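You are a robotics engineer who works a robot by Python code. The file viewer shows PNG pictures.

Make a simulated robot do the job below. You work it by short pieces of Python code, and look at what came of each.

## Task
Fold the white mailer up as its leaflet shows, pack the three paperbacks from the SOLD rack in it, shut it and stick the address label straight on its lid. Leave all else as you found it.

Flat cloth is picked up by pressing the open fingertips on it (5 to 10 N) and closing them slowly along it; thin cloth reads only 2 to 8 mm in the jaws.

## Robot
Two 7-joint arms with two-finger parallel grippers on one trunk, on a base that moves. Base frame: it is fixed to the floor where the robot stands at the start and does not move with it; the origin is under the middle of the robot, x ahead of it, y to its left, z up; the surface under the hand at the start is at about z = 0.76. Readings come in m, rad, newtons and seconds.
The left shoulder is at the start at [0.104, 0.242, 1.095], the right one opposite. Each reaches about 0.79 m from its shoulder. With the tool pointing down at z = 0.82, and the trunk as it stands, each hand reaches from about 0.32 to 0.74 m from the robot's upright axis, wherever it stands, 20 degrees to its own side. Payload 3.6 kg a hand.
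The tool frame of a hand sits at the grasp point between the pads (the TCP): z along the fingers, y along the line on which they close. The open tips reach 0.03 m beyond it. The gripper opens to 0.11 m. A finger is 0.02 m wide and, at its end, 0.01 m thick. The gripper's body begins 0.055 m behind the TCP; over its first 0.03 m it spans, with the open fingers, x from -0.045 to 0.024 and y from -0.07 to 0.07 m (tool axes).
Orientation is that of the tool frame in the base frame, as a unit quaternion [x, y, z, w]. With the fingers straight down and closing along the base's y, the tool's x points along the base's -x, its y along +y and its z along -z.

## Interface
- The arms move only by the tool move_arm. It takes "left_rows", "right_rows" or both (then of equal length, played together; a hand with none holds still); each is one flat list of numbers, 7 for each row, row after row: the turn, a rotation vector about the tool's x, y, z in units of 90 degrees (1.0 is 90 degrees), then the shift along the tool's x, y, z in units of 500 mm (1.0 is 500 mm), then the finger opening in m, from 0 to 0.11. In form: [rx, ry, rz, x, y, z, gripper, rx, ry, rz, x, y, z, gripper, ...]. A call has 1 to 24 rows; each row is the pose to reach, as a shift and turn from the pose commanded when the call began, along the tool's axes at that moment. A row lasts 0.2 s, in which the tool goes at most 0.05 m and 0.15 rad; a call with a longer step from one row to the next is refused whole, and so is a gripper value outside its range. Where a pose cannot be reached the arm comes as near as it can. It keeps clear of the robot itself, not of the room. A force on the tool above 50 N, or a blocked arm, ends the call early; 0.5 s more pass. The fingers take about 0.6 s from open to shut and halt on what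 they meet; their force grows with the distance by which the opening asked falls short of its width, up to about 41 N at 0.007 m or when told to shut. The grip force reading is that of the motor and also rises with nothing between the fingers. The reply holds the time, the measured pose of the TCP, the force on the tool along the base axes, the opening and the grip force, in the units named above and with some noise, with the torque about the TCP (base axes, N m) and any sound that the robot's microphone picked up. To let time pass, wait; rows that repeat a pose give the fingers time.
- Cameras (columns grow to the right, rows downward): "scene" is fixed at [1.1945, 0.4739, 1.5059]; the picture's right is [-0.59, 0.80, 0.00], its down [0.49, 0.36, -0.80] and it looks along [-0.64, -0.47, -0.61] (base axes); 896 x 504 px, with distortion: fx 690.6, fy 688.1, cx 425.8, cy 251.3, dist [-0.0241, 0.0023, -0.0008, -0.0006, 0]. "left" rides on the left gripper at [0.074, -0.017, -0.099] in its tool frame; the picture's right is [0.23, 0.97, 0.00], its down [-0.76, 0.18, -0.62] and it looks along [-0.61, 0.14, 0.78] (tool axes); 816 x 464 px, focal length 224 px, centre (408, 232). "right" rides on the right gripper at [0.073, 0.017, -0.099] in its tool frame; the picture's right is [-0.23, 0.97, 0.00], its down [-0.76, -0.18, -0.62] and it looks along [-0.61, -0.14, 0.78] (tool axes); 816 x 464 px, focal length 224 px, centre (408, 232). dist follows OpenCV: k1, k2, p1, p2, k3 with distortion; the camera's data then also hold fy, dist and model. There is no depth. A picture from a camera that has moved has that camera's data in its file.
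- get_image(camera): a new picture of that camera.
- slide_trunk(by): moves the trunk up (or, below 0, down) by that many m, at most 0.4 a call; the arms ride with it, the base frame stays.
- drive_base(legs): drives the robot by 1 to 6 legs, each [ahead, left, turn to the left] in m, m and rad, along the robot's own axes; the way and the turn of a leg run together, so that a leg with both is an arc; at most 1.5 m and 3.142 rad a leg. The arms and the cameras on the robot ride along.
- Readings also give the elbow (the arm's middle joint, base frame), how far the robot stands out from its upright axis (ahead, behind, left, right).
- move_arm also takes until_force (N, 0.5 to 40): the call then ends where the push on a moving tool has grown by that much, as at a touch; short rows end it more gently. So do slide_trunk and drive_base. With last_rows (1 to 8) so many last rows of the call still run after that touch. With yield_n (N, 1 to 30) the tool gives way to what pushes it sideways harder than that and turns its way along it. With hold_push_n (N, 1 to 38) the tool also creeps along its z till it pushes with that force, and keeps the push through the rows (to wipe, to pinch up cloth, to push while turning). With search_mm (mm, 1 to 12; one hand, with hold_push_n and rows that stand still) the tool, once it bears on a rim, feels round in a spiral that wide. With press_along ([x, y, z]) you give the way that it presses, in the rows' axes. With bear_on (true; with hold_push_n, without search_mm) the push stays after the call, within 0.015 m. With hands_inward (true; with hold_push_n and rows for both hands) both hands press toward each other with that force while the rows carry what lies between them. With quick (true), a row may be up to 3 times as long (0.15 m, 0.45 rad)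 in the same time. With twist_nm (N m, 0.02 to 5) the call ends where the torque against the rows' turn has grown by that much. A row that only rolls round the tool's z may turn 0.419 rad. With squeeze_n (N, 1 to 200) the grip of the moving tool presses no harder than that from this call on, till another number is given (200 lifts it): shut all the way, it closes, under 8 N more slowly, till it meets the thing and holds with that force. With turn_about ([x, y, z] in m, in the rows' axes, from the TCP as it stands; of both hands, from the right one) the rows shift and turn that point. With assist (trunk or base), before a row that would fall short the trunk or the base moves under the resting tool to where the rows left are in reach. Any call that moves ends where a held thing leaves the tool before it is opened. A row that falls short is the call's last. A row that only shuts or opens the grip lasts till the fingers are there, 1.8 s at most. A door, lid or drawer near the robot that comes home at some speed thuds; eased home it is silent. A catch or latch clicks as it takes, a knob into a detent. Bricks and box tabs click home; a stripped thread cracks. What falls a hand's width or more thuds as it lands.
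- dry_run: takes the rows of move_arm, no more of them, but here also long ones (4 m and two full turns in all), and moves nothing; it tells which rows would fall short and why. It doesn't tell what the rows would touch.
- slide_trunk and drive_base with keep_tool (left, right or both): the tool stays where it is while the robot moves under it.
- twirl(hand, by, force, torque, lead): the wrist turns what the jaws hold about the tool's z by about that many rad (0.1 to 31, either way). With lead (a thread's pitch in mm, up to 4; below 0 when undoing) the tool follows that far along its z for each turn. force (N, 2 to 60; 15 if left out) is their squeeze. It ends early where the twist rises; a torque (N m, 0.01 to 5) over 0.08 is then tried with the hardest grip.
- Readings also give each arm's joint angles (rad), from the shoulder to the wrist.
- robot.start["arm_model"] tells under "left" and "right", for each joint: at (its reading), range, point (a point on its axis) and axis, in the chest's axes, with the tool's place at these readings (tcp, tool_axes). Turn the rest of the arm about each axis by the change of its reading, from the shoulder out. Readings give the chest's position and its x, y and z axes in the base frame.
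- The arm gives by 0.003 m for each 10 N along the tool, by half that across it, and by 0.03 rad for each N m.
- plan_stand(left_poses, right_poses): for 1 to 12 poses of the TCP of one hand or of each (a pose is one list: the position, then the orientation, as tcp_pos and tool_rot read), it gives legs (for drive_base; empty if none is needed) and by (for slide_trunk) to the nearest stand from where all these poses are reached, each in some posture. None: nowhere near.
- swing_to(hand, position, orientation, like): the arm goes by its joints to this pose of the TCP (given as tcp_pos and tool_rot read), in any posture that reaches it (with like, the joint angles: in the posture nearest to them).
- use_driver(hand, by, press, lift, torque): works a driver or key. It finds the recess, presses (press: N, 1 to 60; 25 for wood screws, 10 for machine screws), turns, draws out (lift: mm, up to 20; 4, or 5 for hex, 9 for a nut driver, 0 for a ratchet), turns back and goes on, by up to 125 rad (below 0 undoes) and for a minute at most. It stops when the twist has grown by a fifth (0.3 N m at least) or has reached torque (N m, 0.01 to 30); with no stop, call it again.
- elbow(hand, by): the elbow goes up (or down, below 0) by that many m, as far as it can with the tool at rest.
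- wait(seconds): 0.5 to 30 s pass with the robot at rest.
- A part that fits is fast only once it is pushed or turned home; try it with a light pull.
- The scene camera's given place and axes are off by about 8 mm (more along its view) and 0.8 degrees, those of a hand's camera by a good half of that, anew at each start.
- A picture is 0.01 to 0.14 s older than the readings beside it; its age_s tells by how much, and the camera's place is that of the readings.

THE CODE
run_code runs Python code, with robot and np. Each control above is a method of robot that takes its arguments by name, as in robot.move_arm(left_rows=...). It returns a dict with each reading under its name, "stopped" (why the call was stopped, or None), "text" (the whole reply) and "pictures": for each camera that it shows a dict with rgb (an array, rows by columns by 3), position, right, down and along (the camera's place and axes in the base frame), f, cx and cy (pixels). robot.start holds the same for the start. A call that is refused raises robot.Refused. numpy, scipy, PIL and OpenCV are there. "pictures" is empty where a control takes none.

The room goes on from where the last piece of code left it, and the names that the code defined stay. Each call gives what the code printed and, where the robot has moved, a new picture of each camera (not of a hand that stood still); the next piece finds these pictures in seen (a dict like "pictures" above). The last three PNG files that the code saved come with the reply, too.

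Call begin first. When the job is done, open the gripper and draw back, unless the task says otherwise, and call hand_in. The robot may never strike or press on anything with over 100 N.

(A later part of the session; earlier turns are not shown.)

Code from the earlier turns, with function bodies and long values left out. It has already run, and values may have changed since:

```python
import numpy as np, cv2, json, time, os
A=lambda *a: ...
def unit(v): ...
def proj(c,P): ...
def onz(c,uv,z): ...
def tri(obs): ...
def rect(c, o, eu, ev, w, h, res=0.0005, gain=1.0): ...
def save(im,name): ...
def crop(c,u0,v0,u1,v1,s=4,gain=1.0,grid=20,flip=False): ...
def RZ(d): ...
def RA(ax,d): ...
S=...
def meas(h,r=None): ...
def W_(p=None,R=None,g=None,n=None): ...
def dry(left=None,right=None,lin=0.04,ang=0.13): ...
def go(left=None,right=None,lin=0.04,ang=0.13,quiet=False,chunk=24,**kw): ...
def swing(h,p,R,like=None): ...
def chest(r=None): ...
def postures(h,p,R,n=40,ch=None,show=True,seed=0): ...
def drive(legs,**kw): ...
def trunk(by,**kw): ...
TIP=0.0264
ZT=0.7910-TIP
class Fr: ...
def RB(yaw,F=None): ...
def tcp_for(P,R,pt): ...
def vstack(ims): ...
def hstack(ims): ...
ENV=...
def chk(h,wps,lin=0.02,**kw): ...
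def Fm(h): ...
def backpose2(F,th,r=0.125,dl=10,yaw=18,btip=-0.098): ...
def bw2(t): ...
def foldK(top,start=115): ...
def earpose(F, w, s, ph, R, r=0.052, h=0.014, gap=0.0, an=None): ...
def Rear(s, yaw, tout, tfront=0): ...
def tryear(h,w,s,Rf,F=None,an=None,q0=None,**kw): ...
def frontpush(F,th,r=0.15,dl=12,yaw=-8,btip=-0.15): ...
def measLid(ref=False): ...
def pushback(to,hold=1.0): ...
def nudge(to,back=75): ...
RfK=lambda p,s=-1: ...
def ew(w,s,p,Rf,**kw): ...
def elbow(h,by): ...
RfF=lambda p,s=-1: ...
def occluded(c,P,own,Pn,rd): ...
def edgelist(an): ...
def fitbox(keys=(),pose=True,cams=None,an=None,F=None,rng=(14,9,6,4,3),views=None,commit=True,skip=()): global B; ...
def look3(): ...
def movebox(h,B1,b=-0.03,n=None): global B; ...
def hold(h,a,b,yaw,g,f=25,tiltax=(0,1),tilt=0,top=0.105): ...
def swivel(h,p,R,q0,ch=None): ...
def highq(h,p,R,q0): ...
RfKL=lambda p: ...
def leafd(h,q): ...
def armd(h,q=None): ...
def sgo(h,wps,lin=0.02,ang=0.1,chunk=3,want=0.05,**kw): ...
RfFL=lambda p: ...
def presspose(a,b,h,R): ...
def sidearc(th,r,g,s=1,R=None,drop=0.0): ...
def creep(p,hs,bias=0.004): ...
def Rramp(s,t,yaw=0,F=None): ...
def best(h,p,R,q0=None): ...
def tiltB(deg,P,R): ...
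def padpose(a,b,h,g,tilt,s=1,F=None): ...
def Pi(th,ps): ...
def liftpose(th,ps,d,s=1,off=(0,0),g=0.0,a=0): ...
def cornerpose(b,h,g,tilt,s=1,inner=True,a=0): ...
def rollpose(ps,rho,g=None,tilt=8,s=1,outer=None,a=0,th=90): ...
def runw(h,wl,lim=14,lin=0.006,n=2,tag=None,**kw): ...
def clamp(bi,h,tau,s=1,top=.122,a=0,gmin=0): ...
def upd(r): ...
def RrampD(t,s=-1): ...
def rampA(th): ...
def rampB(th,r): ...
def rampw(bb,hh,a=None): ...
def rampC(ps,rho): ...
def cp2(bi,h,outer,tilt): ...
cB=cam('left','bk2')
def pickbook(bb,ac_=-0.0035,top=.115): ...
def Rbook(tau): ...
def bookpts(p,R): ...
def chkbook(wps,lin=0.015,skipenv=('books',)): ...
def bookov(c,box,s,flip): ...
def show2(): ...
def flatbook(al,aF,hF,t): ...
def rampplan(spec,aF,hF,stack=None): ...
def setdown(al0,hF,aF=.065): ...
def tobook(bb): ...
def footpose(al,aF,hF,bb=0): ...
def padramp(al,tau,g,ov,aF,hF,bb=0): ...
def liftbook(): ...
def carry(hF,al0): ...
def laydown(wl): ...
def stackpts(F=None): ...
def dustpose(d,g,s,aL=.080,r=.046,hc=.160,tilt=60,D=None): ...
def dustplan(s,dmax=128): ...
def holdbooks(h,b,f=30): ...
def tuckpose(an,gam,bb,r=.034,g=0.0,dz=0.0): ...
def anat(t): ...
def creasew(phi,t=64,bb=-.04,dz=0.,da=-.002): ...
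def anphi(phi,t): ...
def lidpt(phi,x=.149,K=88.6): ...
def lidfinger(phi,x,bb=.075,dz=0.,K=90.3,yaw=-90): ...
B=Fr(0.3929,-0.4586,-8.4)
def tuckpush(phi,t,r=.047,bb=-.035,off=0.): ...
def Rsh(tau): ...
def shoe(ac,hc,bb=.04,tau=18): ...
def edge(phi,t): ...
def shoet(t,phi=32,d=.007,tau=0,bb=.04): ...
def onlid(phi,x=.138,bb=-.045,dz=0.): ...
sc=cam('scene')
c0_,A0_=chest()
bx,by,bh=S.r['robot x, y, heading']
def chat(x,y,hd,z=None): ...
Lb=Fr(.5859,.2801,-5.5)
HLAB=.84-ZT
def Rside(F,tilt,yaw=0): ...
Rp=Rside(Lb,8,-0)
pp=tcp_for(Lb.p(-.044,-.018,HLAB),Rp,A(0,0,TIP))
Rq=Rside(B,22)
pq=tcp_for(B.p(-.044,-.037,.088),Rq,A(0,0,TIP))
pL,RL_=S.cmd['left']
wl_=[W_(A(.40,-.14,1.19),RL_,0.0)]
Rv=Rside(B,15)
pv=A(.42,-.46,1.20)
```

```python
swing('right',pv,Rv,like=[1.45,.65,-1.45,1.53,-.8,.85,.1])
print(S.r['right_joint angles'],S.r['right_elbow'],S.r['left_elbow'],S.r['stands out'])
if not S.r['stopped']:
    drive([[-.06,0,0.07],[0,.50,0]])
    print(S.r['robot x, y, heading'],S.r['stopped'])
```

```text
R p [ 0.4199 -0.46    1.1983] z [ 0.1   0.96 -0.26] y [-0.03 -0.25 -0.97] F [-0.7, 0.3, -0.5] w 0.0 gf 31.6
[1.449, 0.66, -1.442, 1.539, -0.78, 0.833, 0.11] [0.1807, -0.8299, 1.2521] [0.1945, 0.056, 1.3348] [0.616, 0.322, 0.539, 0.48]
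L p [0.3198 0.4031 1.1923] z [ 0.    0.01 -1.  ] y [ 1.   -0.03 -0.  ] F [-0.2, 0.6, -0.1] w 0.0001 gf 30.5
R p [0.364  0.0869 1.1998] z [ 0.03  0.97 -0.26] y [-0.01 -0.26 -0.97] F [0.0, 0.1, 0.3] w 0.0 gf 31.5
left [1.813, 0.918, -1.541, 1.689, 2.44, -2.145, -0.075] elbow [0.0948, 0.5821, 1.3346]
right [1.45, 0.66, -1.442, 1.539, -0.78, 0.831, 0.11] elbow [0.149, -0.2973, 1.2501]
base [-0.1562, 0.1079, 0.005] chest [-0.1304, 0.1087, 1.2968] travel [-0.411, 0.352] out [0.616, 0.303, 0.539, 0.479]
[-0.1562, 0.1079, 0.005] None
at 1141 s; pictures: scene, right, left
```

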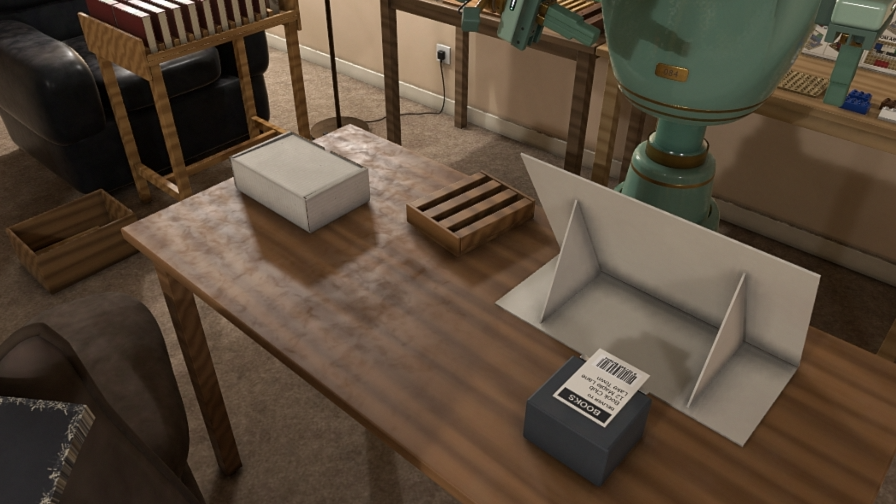

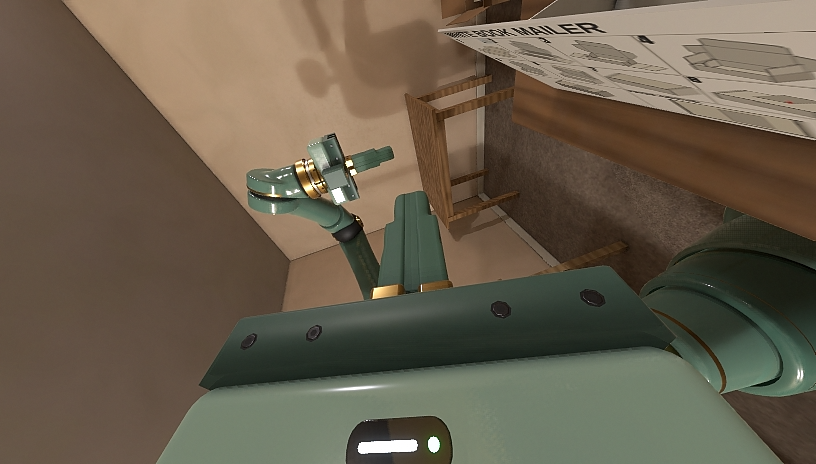

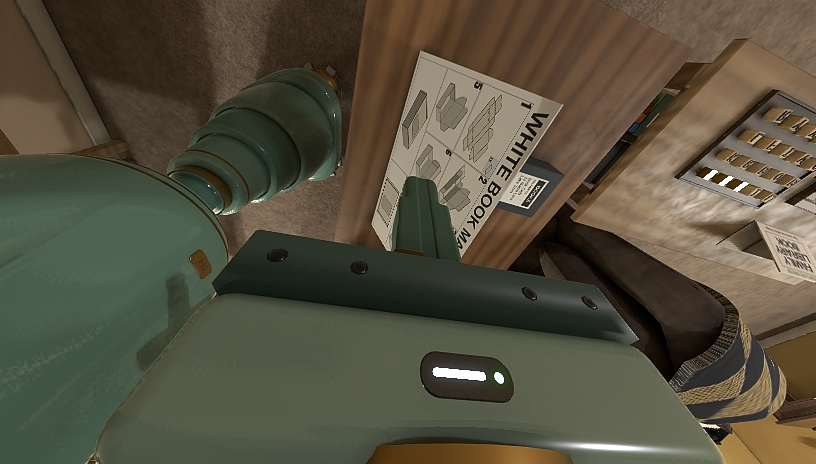

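```python
import cv2
names=['r0','c1','c2','cA','cB','cS','cR','cL','c0','c95']
ims=[]
for n in names:
    im=globals()[n]['rgb']; im=cv2.resize(im,(408,232)).copy(); cv2.putText(im,n,(5,20),0,.7,(255,0,0),2); ims.append(im)
save(vstack([hstack(ims[:4]),hstack(ims[4:8]),hstack(ims[8:])]) if False else np.vstack([np.hstack(ims[:4]),np.hstack(ims[4:8]),np.hstack(ims[8:]+[ims[0]*0]*2)]),'t.png')
```

```text
at 1141 s; pictures: t.png
```

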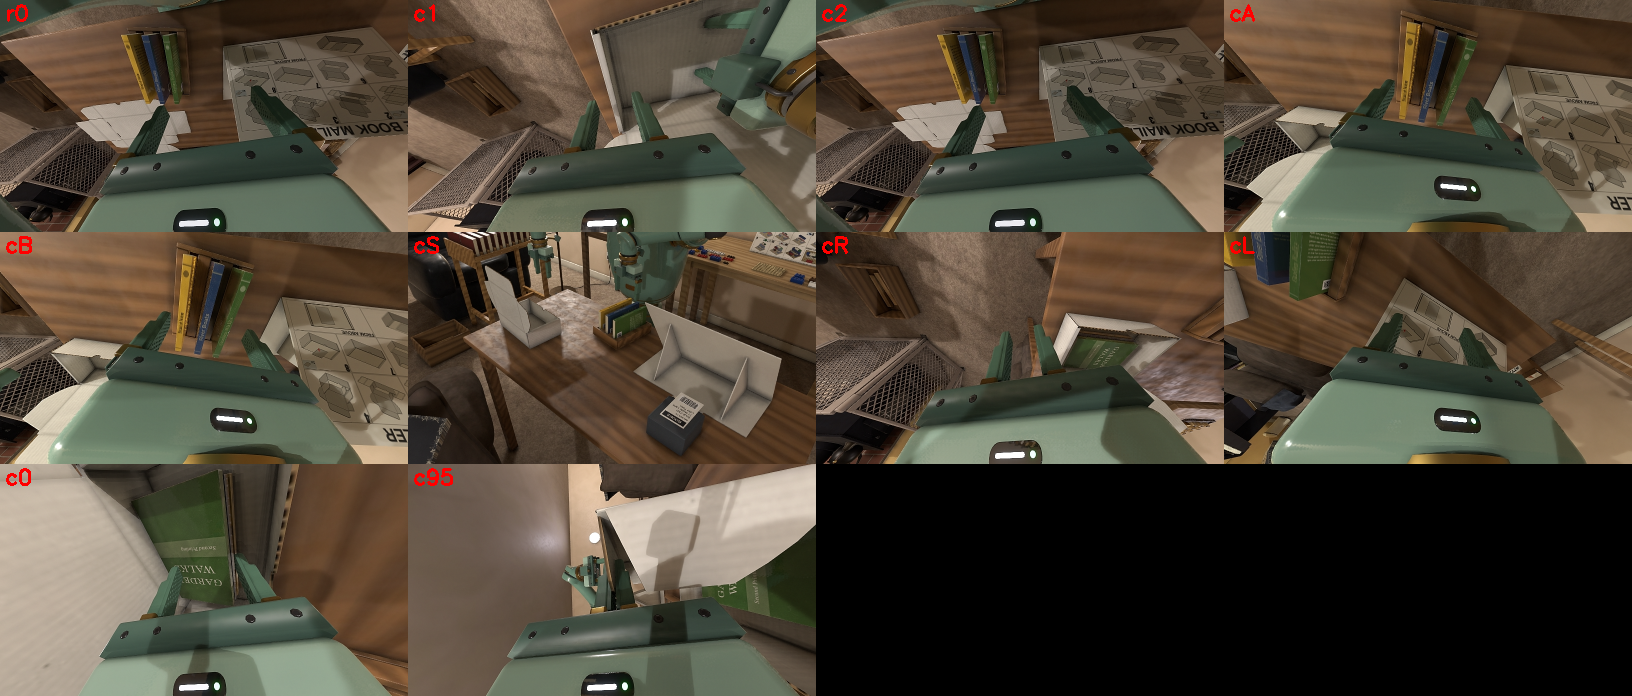

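```python
TL=A(.465,.46,1.03); TR=A(.418,.043,1.03)
eu=unit(TR-TL); nrm=np.cross(eu,A(0,0,1)); 
BRc=A(.27,.066,.765); ev=BRc-TR; ev=ev-eu*(ev@eu); Hh=np.linalg.norm(ev); ev=unit(ev); print(Hh)
ims=[]
for n in ('cA','cB','cL'):
    o_=TL+eu*.19+ev*.17
    im=rect(globals()[n],o_,eu,ev,.24,.14,res=.0003,gain=1.6); ims.append(im)
save(np.vstack(ims),'t.png')
save(crop(cB,540,110,816,300,5,gain=1.5,grid=False,flip=True),'c.png')
```

```text
0.3043329949451527
at 1141 s; pictures: t.png, c.png
```

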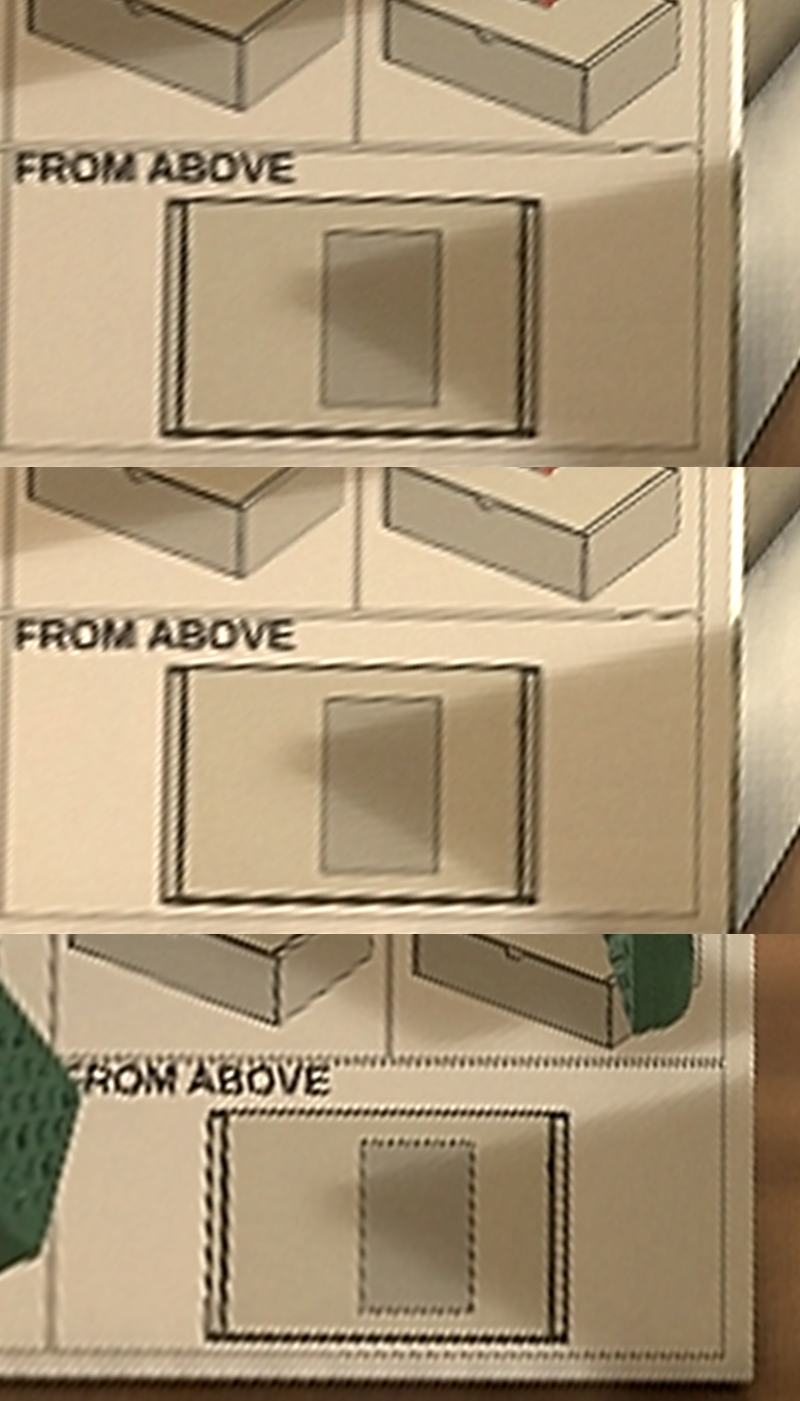

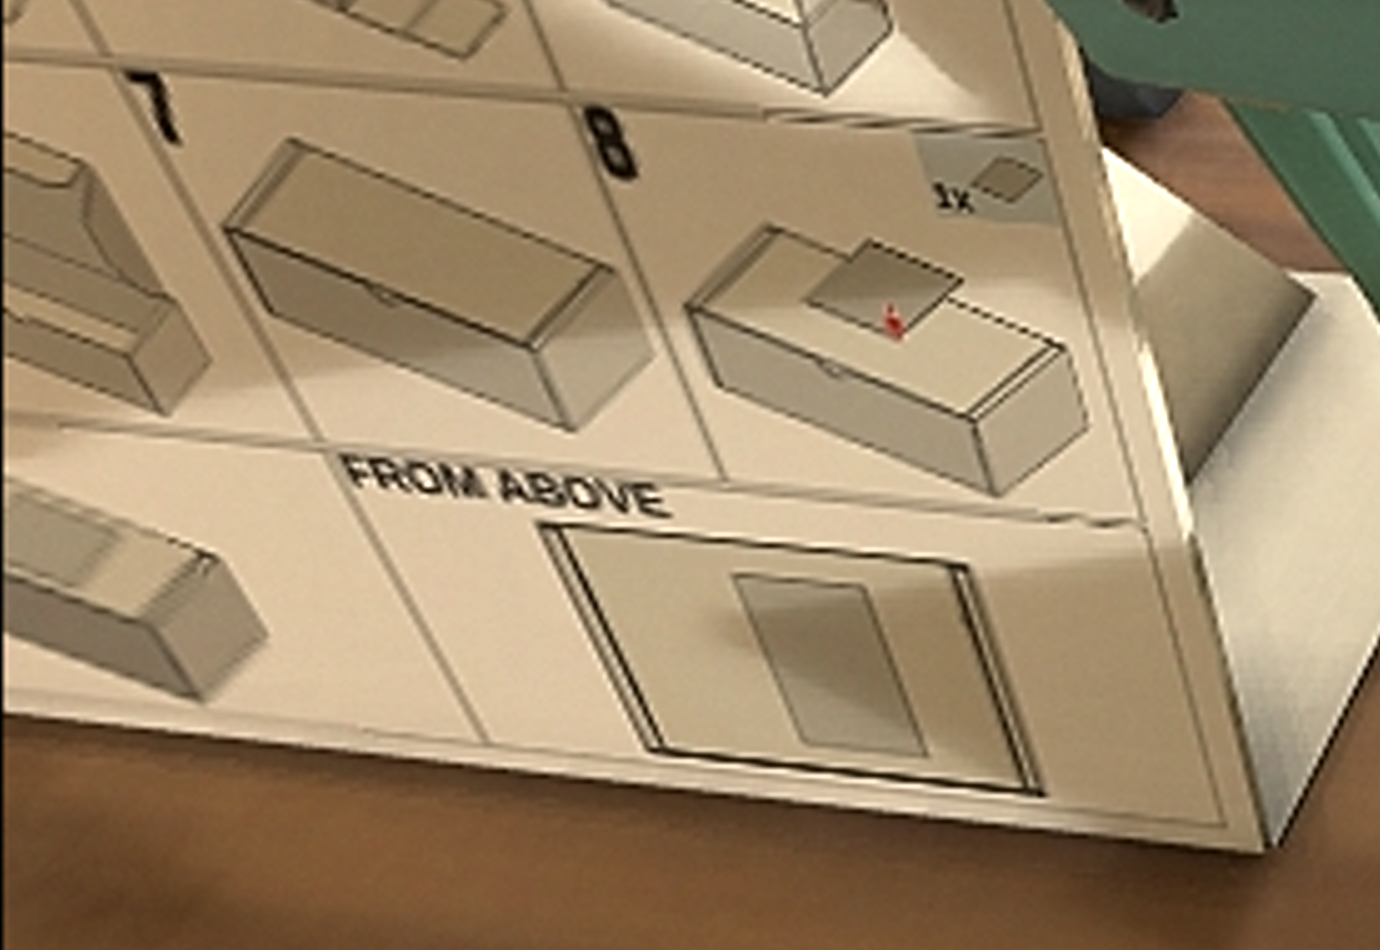

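```python
ENV['block']=np.array([Lb.p(a_,b_,h_) for a_ in np.linspace(-.024,.084,8) for b_ in np.linspace(-.058,.058,8) for h_ in np.linspace(0,.074,6)])
gus=[]
for tip_,top_ in ((A(.4566,.124,.768),None),(A(.4872,.372,.768),None)):
    tl=TR+(TL-TR)*((tip_-TR)@unit(TL-TR))/np.linalg.norm(TL-TR)
    topg=tl+ev*Hh*.25; botg=tl+ev*Hh
    print(proj(sc,topg),proj(sc,botg))
    for s_ in np.linspace(0,1,14):
        for t_ in np.linspace(0,1,8): gus.append((tip_*(1-s_)+topg*s_)*(1-t_)+botg*t_)
ENV['gus']=np.array(gus)
drive([[.13,0,0]])
wl_=[W_(A(.57,.42,1.19),RB(-90,Lb),0.0)]
wr_=[W_(A(.55,.07,1.2),Rside(Lb,15),0.0)]
print(dry(left=wl_,right=wr_)['text']); chk('left',wl_); chk('right',wr_)
```

```text
[[579.1897 200.61  ]] [[601.8983 271.7908]]
[[746.6636 272.5853]] [[742.8008 340.2899]]
L p [0.4485 0.4043 1.1927] z [ 0.    0.01 -1.  ] y [ 1.   -0.03 -0.  ] F [-0.1, -0.5, 0.0] w 0.0001 gf 30.3
R p [0.4944 0.0869 1.1992] z [ 0.03  0.97 -0.26] y [-0.   -0.26 -0.97] F [0.2, 0.6, 0.1] w 0.0 gf 31.7
left [1.813, 0.918, -1.541, 1.689, 2.44, -2.145, -0.075] elbow [0.2263, 0.5812, 1.333]
right [1.45, 0.66, -1.442, 1.539, -0.78, 0.833, 0.108] elbow [0.2793, -0.3003, 1.2511]
base [-0.0263, 0.1066, 0.009] chest [0.0007, 0.109, 1.2974] travel [-0.411, 0.352] out [0.616, 0.288, 0.538, 0.48]
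dry: every row is in reach
every row is in reach
left ik 0.000 margin 0.44 | 
right ik 0.000 margin 0.98 |
at 1143 s; pictures: scene, right, left
```

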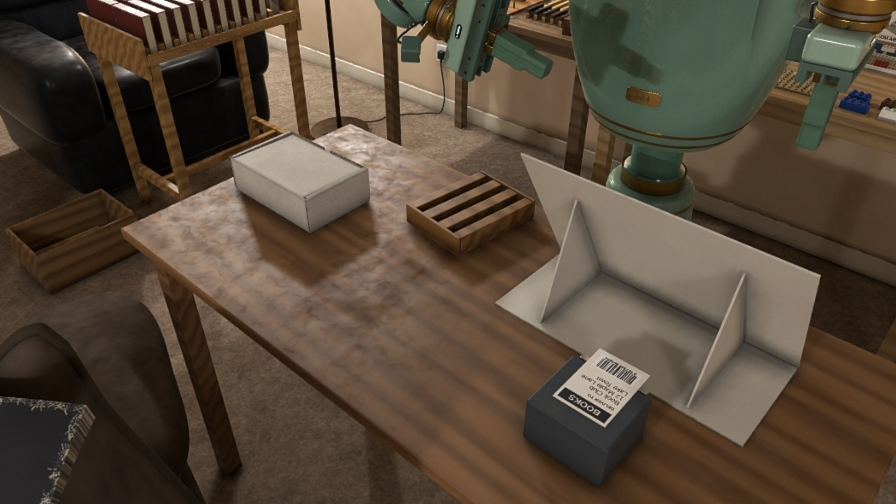

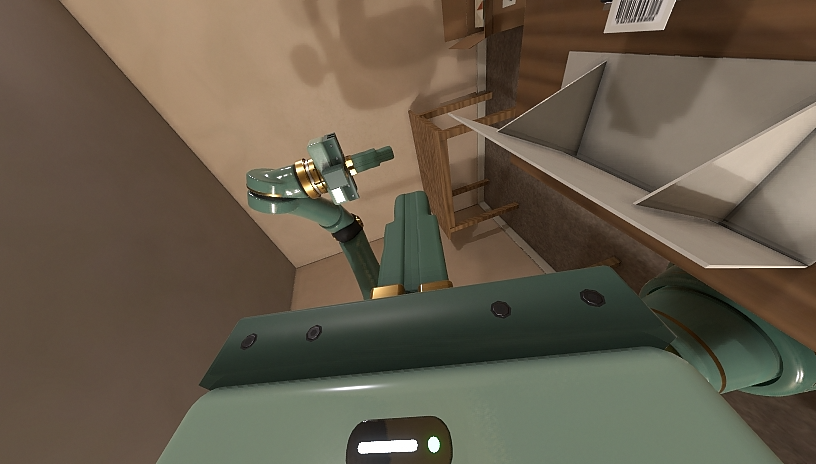

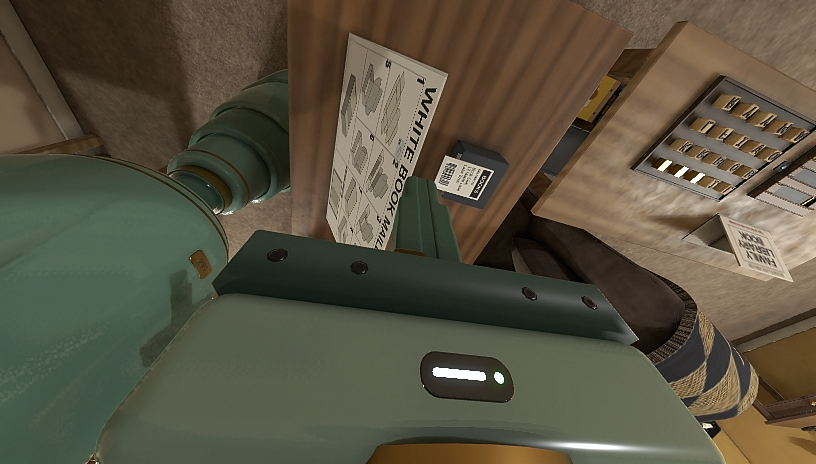

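```python
wl_=[W_(A(.58,.31,1.19),RB(-90,Lb),0.0)]
go(left=wl_,right=wr_,lin=.04)
print(S.r['left_elbow'],S.r['right_elbow'])
for k in range(3):
    trunk(-.06); print(armd('left'),armd('right'))
    if min(armd('left'),armd('right'))<.05: break
```

```text
L p [0.5793 0.3103 1.1879] z [-0. -0. -1.] y [ 1.  -0.1 -0. ] F [-0.5, -0.8, 0.1] w 0.0001 gf 30.6
R p [0.5479 0.0683 1.1997] z [ 0.09  0.96 -0.26] y [-0.03 -0.26 -0.97] F [-0.6, 0.8, 0.1] w 0.0 gf 31.8
[0.319, 0.4299, 1.3325] [0.2933, -0.2797, 1.2502]
L p [0.579  0.3103 1.1308] z [-0. -0. -1.] y [ 1.  -0.1 -0. ] F [-0.2, 0.1, -0.2] w 0.0001 gf 30.2
R p [0.5492 0.0705 1.1428] z [ 0.09  0.96 -0.26] y [-0.03 -0.26 -0.97] F [-0.4, -0.2, 0.5] w 0.0 gf 31.4
left [1.716, 0.38, -1.316, 0.988, 2.283, -2.286, -0.246] elbow [0.3286, 0.4453, 1.2534]
right [1.391, 0.6, -1.244, 1.382, -0.99, 0.963, 0.161] elbow [0.3016, -0.2859, 1.1696]
base [-0.0265, 0.1066, 0.009] chest [0.0137, 0.1092, 1.2364] travel [-0.351, 0.412] out [0.664, 0.288, 0.405, 0.471]
0.18916692331992904 0.19106783745375788
L p [0.5797 0.3101 1.0708] z [-0. -0. -1.] y [ 1.  -0.1 -0. ] F [-0.6, 0.2, 0.2] w 0.0001 gf 31.0
R p [0.549  0.0696 1.0823] z [ 0.09  0.96 -0.26] y [-0.03 -0.26 -0.97] F [0.6, -0.7, 1.3] w 0.0 gf 32.1
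left [1.784, 0.449, -1.368, 1.126, 2.33, -2.255, -0.187] elbow [0.3428, 0.4632, 1.1982]
right [1.36, 0.625, -1.138, 1.484, -1.119, 0.962, 0.262] elbow [0.3087, -0.293, 1.0922]
base [-0.0265, 0.1066, 0.009] chest [0.0304, 0.1084, 1.1781] travel [-0.291, 0.472] out [0.664, 0.288, 0.423, 0.48]
0.1332075907765606 0.15840670890658054
L p [0.578  0.3096 1.0112] z [ 0.  0. -1.] y [ 1.  -0.1 -0. ] F [-0.1, -0.1, 0.8] w 0.0001 gf 30.6
R p [0.5466 0.069  1.0235] z [ 0.09  0.96 -0.26] y [-0.03 -0.26 -0.97] F [-0.2, -0.5, 0.5] w 0.0 gf 32.0
left [1.894, 0.518, -1.454, 1.274, 2.379, -2.192, -0.14] elbow [0.3537, 0.4831, 1.1466]
right [1.36, 0.661, -1.07, 1.602, -1.21, 0.944, 0.367] elbow [0.316, -0.3034, 1.0172]
base [-0.0266, 0.1066, 0.009] chest [0.0521, 0.1093, 1.1177] travel [-0.231, 0.532] out [0.663, 0.288, 0.441, 0.49]
0.07957540071150038 0.13724989734317397
at 1148 s; pictures: scene, right, left
```

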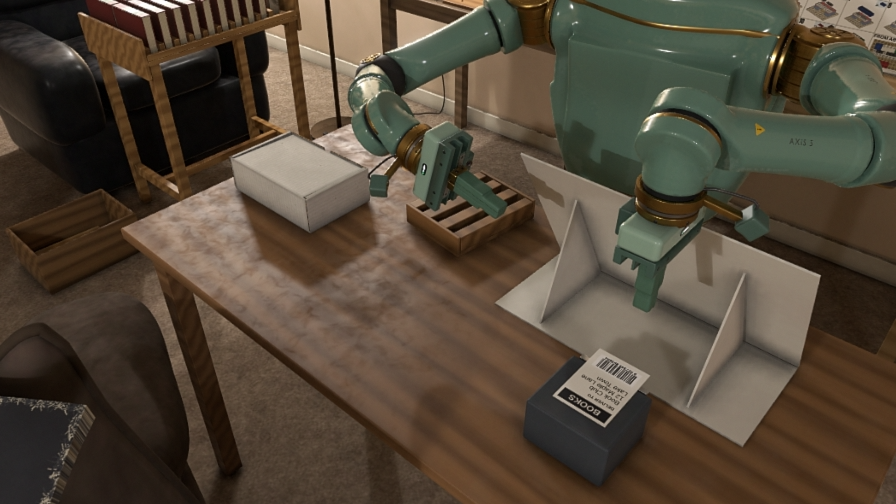

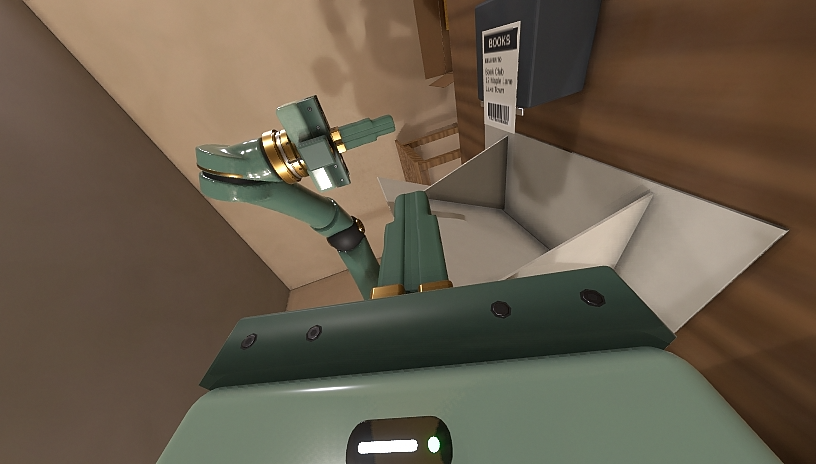

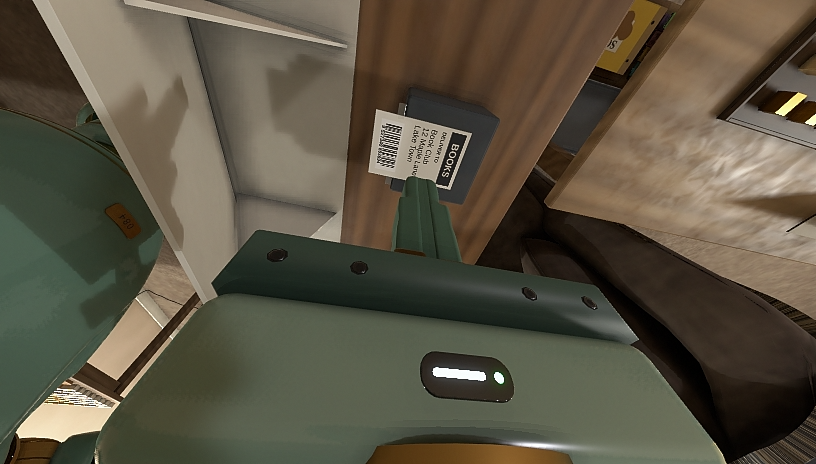

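```python
look3(); V1=dict(S.c)
Rp=Rside(Lb,10)
wr_=[W_(tcp_for(Lb.p(-.035,-.10,.115),Rp,A(0,0,TIP)),Rp,0.05)]
chk('right',wr_,lim=.03)
sgo('right',wr_)
look3(); V2=dict(S.c)
save(crop(V1['left'],350,80,510,210,7),'l.png')
save(crop(V1['right'],460,10,560,145,7),'t.png')
```

```text
right ik 0.000 margin 0.79 | 
arm clearance 111 96 62
R p [0.5408 0.1579 0.8806] z [ 0.09  0.98 -0.18] y [-0.02 -0.18 -0.98] F [-0.2, -0.9, -0.1] w 0.0499 gf 0.0
at 1152 s; pictures: scene, right, l.png, t.png
```

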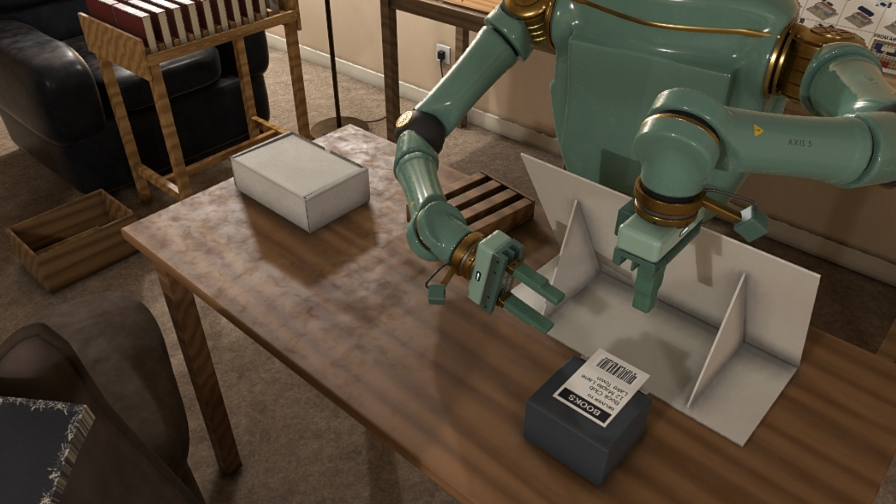

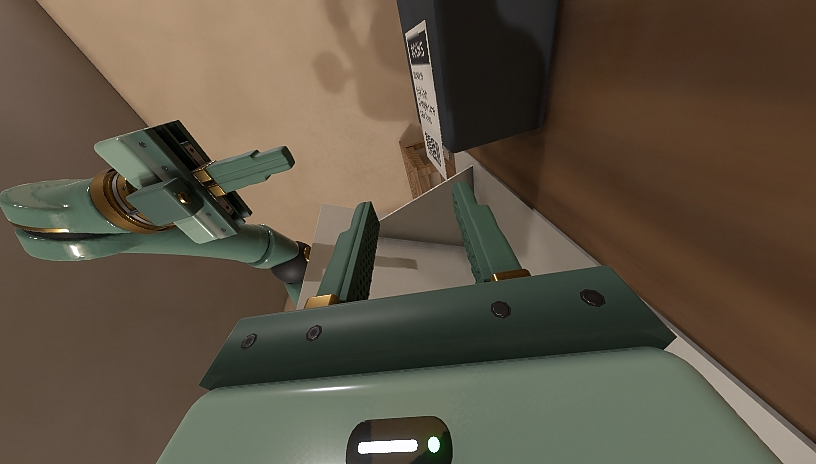

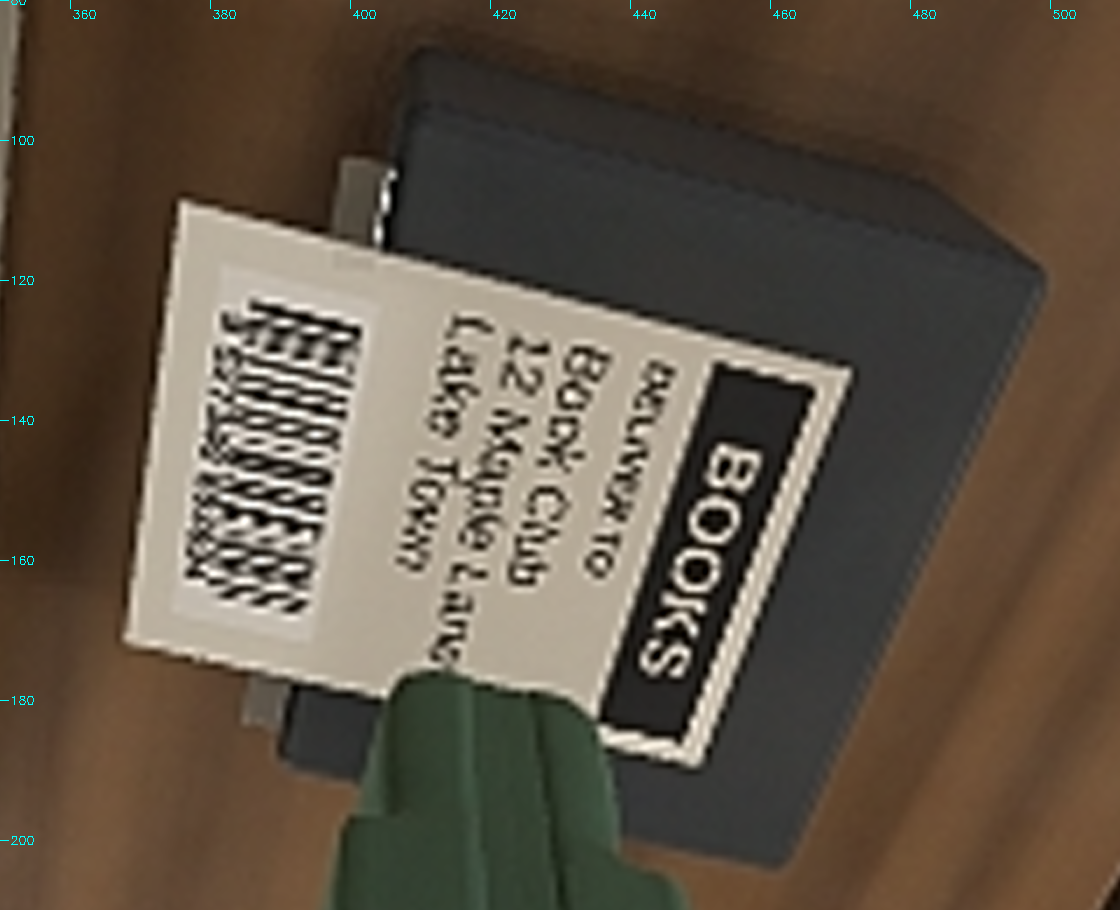

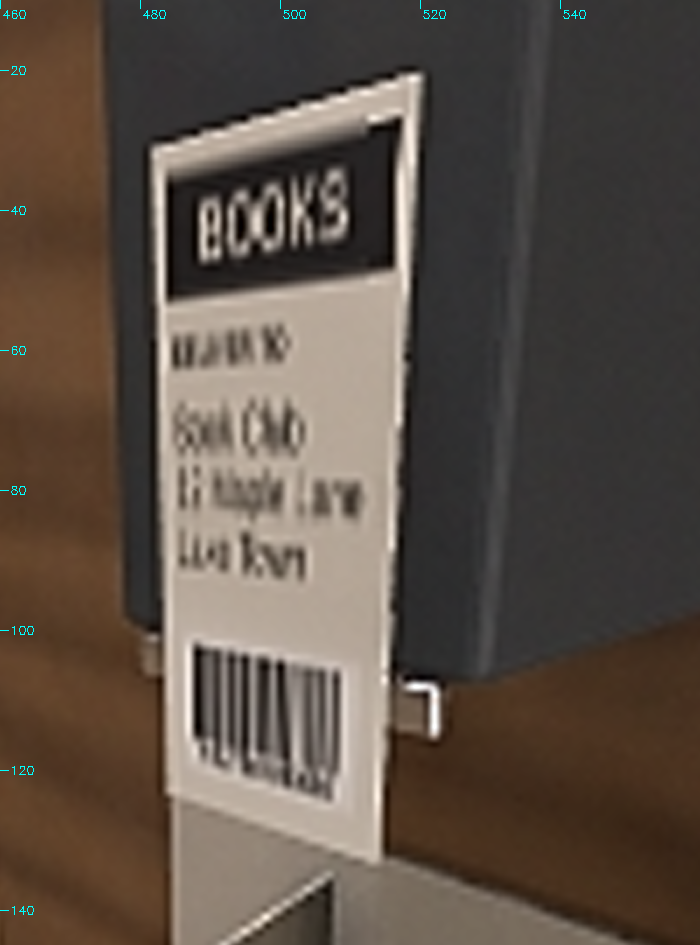

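```python
obs={'nL':((375.8,108.4),(484.2,123.5),(650,375)),'nR':((367.5,171.8),(514.6,133.2),(599.5,348)),'fL':((471.6,132.5),(481.4,30.7),(604.5,427)),'fR':((450.3,189.5),(520.5,20),(552,395)),
 'lipR':((384.3,183),(522.7,115.3),(580,356))}
P={}
for k,(l_,r_,s_) in obs.items():
    t3=tri([(V1['left'],A(*l_)-.5),(V1['right'],A(*r_)-.5),(V1['scene'],A(*s_)-.5)]); t2=tri([(V1['left'],A(*l_)-.5),(V1['right'],A(*r_)-.5)])
    print(k,t3,t2)
wr_=[W_(tcp_for(Lb.p(-.044,-.075,.076),Rp,A(0,0,TIP)),Rp,0.04)]
chk('right',wr_,lim=.03)
```

```text
nL (array([0.5328, 0.3251, 0.8385]), [array([0.1, 3.4]), array([-0.4,  0.6]), array([1.9, 1.9])]) (array([0.5326, 0.3282, 0.8362]), [array([ 0.2, -0. ]), array([-0. ,  0.2])])
nR (array([0.5249, 0.2492, 0.8371]), [array([0.4, 2.2]), array([-0.2,  1.1]), array([1.4, 1.8])]) (array([0.5248, 0.2515, 0.8353]), [array([ 0.5, -0.1]), array([-0.1,  0.5])])
fL (array([0.6461, 0.3146, 0.8389]), [array([-0.1,  3.1]), array([-0.3,  1.4]), array([1.8, 2.2])]) (array([0.6468, 0.3174, 0.8366]), [array([0.8, 0.1]), array([0.2, 0.8])])
fR (array([0.6388, 0.2382, 0.8381]), [array([-0.7,  2.1]), array([-0.7,  0.9]), array([1.1, 2.2])]) (array([0.6396, 0.2403, 0.8358]), [array([-0.,  0.]), array([-0., -0.])])
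lipR (array([0.5484, 0.2342, 0.8343]), [array([0.7, 2.3]), array([ 1.4, -0.2]), array([2.8, 0.6])]) (array([0.5476, 0.2374, 0.8339]), [array([ 0.3, -0. ]), array([-0. ,  0.3])])
right ik 0.000 margin 0.70 | rail/table 21@2, tip+/block 23@2, tip-/block 27@2, body/table 29@2
at 1152 s; pictures: none, as the robot has not moved
```

```python
Lb=Fr(.5859,.2833,-5.6); HLAB=.8368-ZT
wr_=[W_(tcp_for(Lb.p(-.047,-.075,HLAB),Rp,A(0,0,TIP)),Rp,0.03)]
sgo('right',wr_,lin=.012)
look3(); V3=dict(S.c)
def drawpts(c,pts,u0,v0,u1,v1,s,gain=1.,closed=True):
    im=crop(c,u0,v0,u1,v1,s,gain=gain).copy()
    for pl in pts:
        uv=(proj(c,np.array(pl))+.5-A(u0,v0))*s
        cv2.polylines(im,[np.round(uv).astype(np.int32)],closed,(255,0,0),1,cv2.LINE_AA)
    return im
LA,LW=.057,.038
def labpts(F,h): return [F.p(a_,b_,h) for a_,b_ in ((-LA,-LW),(-LA,LW),(LA,LW),(LA,-LW))]
save(drawpts(V3['right'],[labpts(Lb,HLAB)],330,0,530,260,5,1.3),'r.png')
save(drawpts(V3['left'],[labpts(Lb,HLAB)],320,80,510,240,6),'l.png')
print(Lb.inv(meas('right')[0]+meas('right')[1]@A(0,0,TIP)))
```

```text
arm clearance 43 up55 47
R p [0.5305 0.1885 0.8386] z [ 0.1   0.98 -0.17] y [-0.01 -0.17 -0.98] F [-0.5, -0.1, 0.3] w 0.0301 gf 0.0
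[-0.0459 -0.0738  0.0694]
at 1155 s; pictures: scene, right, r.png, l.png
```

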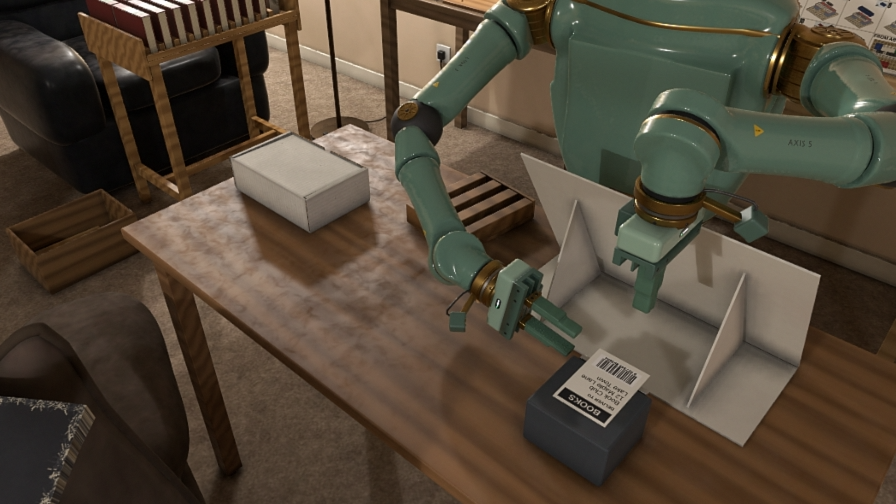

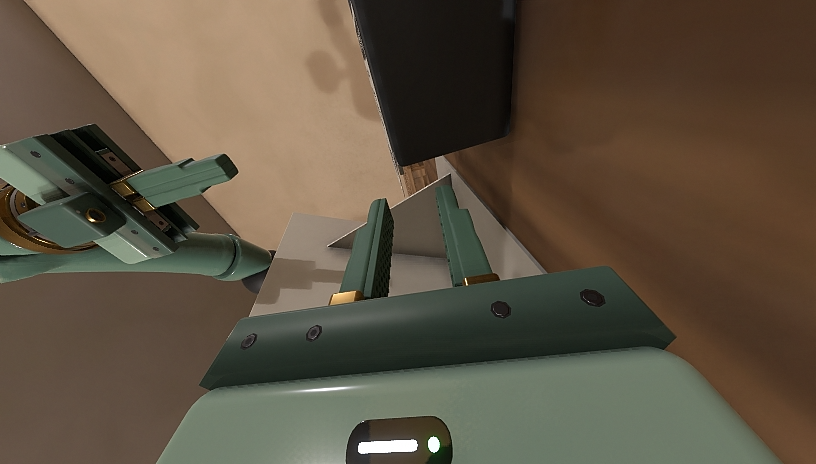

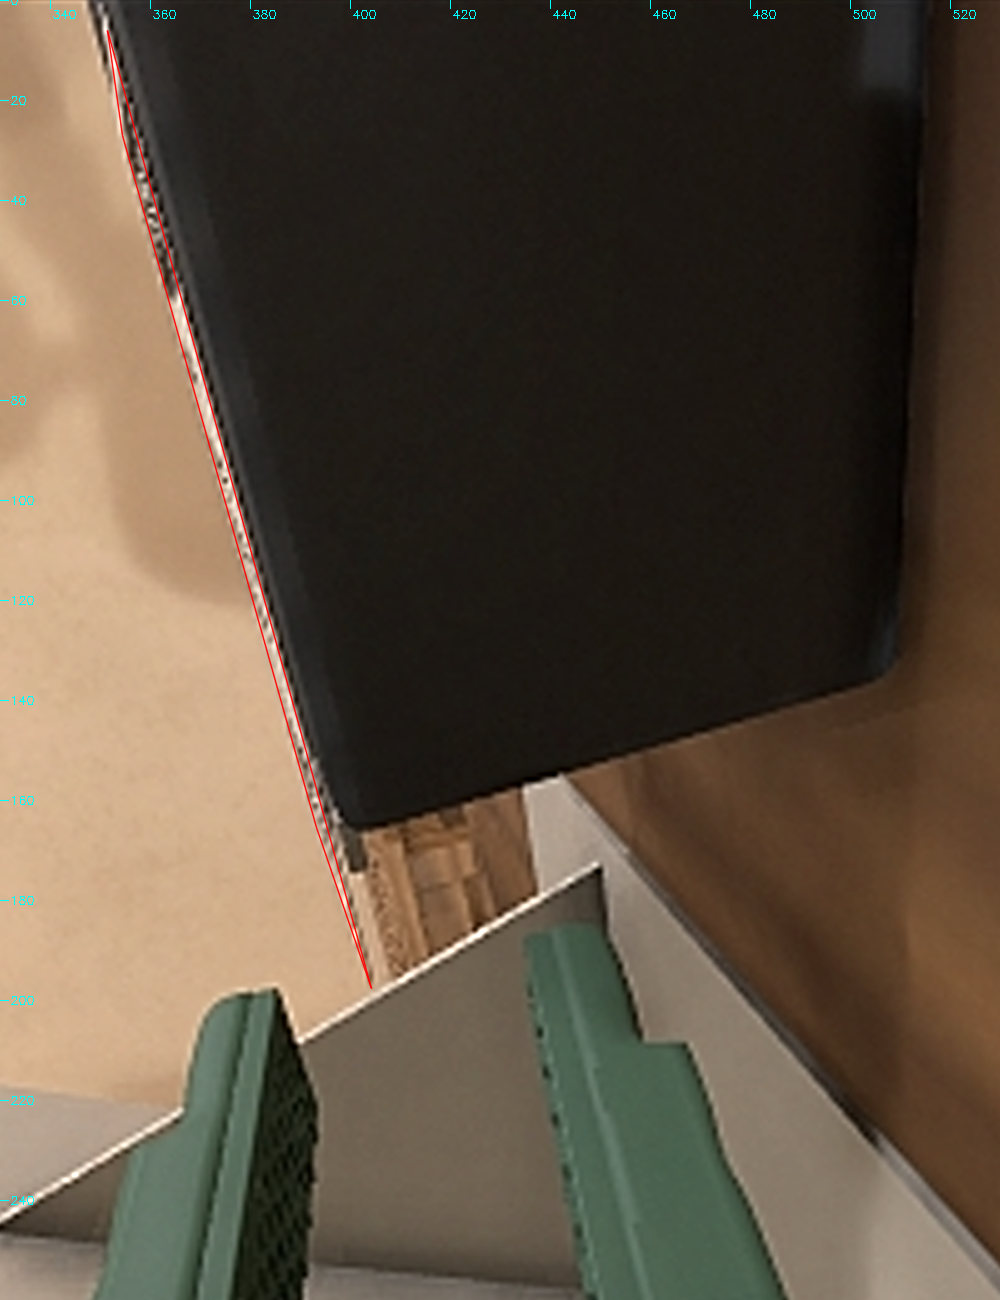

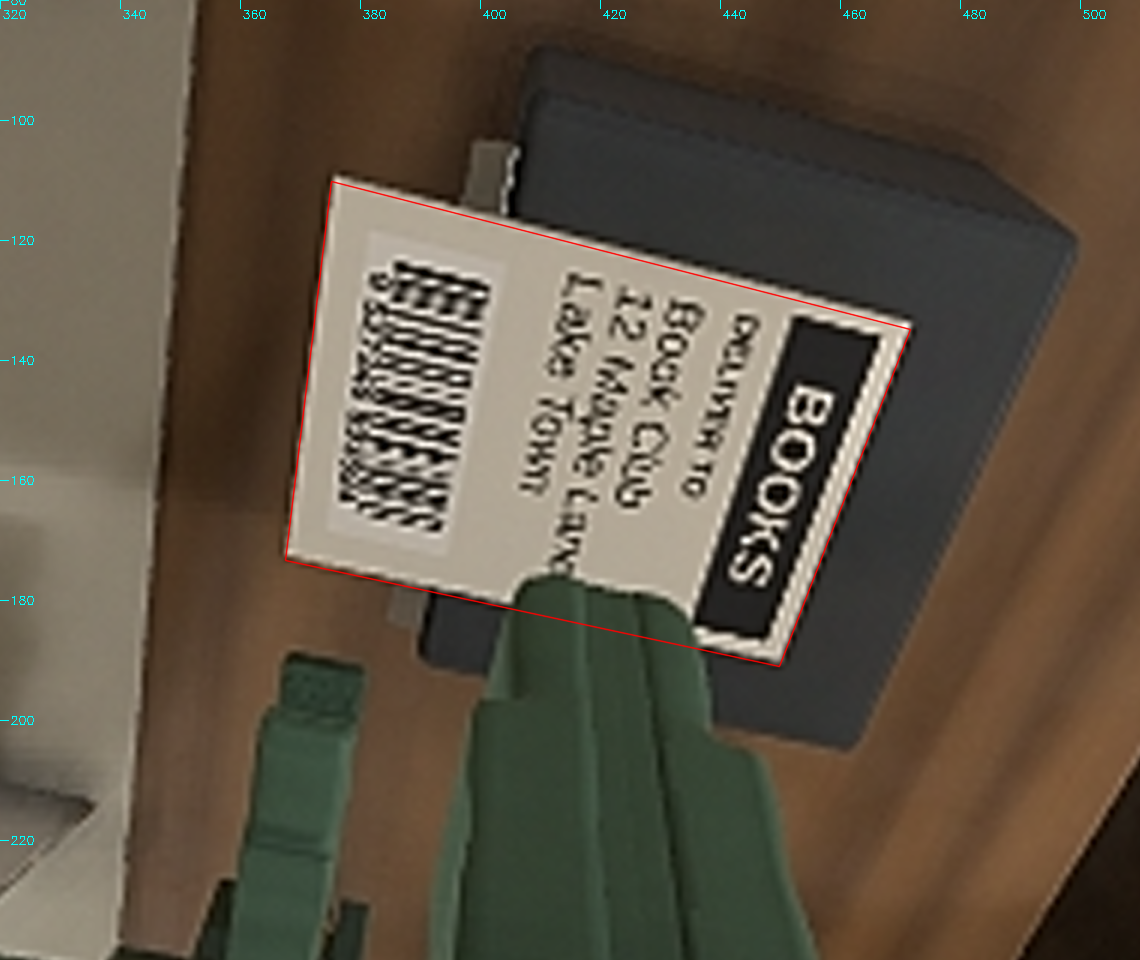

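```python
from scipy.spatial.transform import Rotation as Rot_
def exact(h,w,lin=.006,it=2,**kw):
    p,R=w['p'],w['R']; pc,Rc=p.copy(),R.copy()
    go(**{h:[W_(pc,Rc,w['g']),W_(n=2)]},lin=lin,quiet=True,**kw)
    for k in range(it):
        if S.bad: break
        pm,Rm=meas(h); e=p-pm; er=Rot_.from_matrix(R@Rm.T).as_rotvec()
        if np.linalg.norm(e)<.0007 and np.linalg.norm(er)<.005: break
        pc=pc+np.clip(e,-.004,.004)*.8; Rc=Rot_.from_rotvec(er*.7).as_matrix()@Rc
        go(**{h:[W_(pc,Rc,w['g']),W_(n=2)]},lin=lin,quiet=True)
    pm,Rm=meas(h); print(h,'err mm',((p-pm)*1000).round(1),'deg',np.degrees(Rot_.from_matrix(R@Rm.T).as_rotvec()).round(2),S.r[h+'_force'],'arm %.3f'%armd(h))
print(W_(A(0,0,0),Rp,0.0).keys())
Rp=Rside(Lb,5)
def pick(bb,dh=0.,g=.02,aa=-.047): return W_(tcp_for(Lb.p(aa,bb,HLAB+dh),Rp,A(0,0,TIP)),Rp,g)
chk('right',[pick(-.06,.002),pick(-.021,.001)],lim=.02)
exact('right',pick(-.062,.002))
look3()
save(drawpts(S.c['left'],[labpts(Lb,HLAB)],320,80,510,240,6),'l.png')
```

```text
dict_keys(['p', 'R', 'g', 'n'])
right ik 0.000 margin 0.57 | rail/table 11@2, fin+/block 13@2, tip+/block 13@2, body/table 16@2, tip-/block 17@2, fin-/block 17@2
right err mm [ 0.7  2.  -0.3] deg [-0.14 -0.17 -0.32] [0.0, 0.3, -0.2] arm 0.033
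at 1157 s; pictures: scene, right, l.png
```

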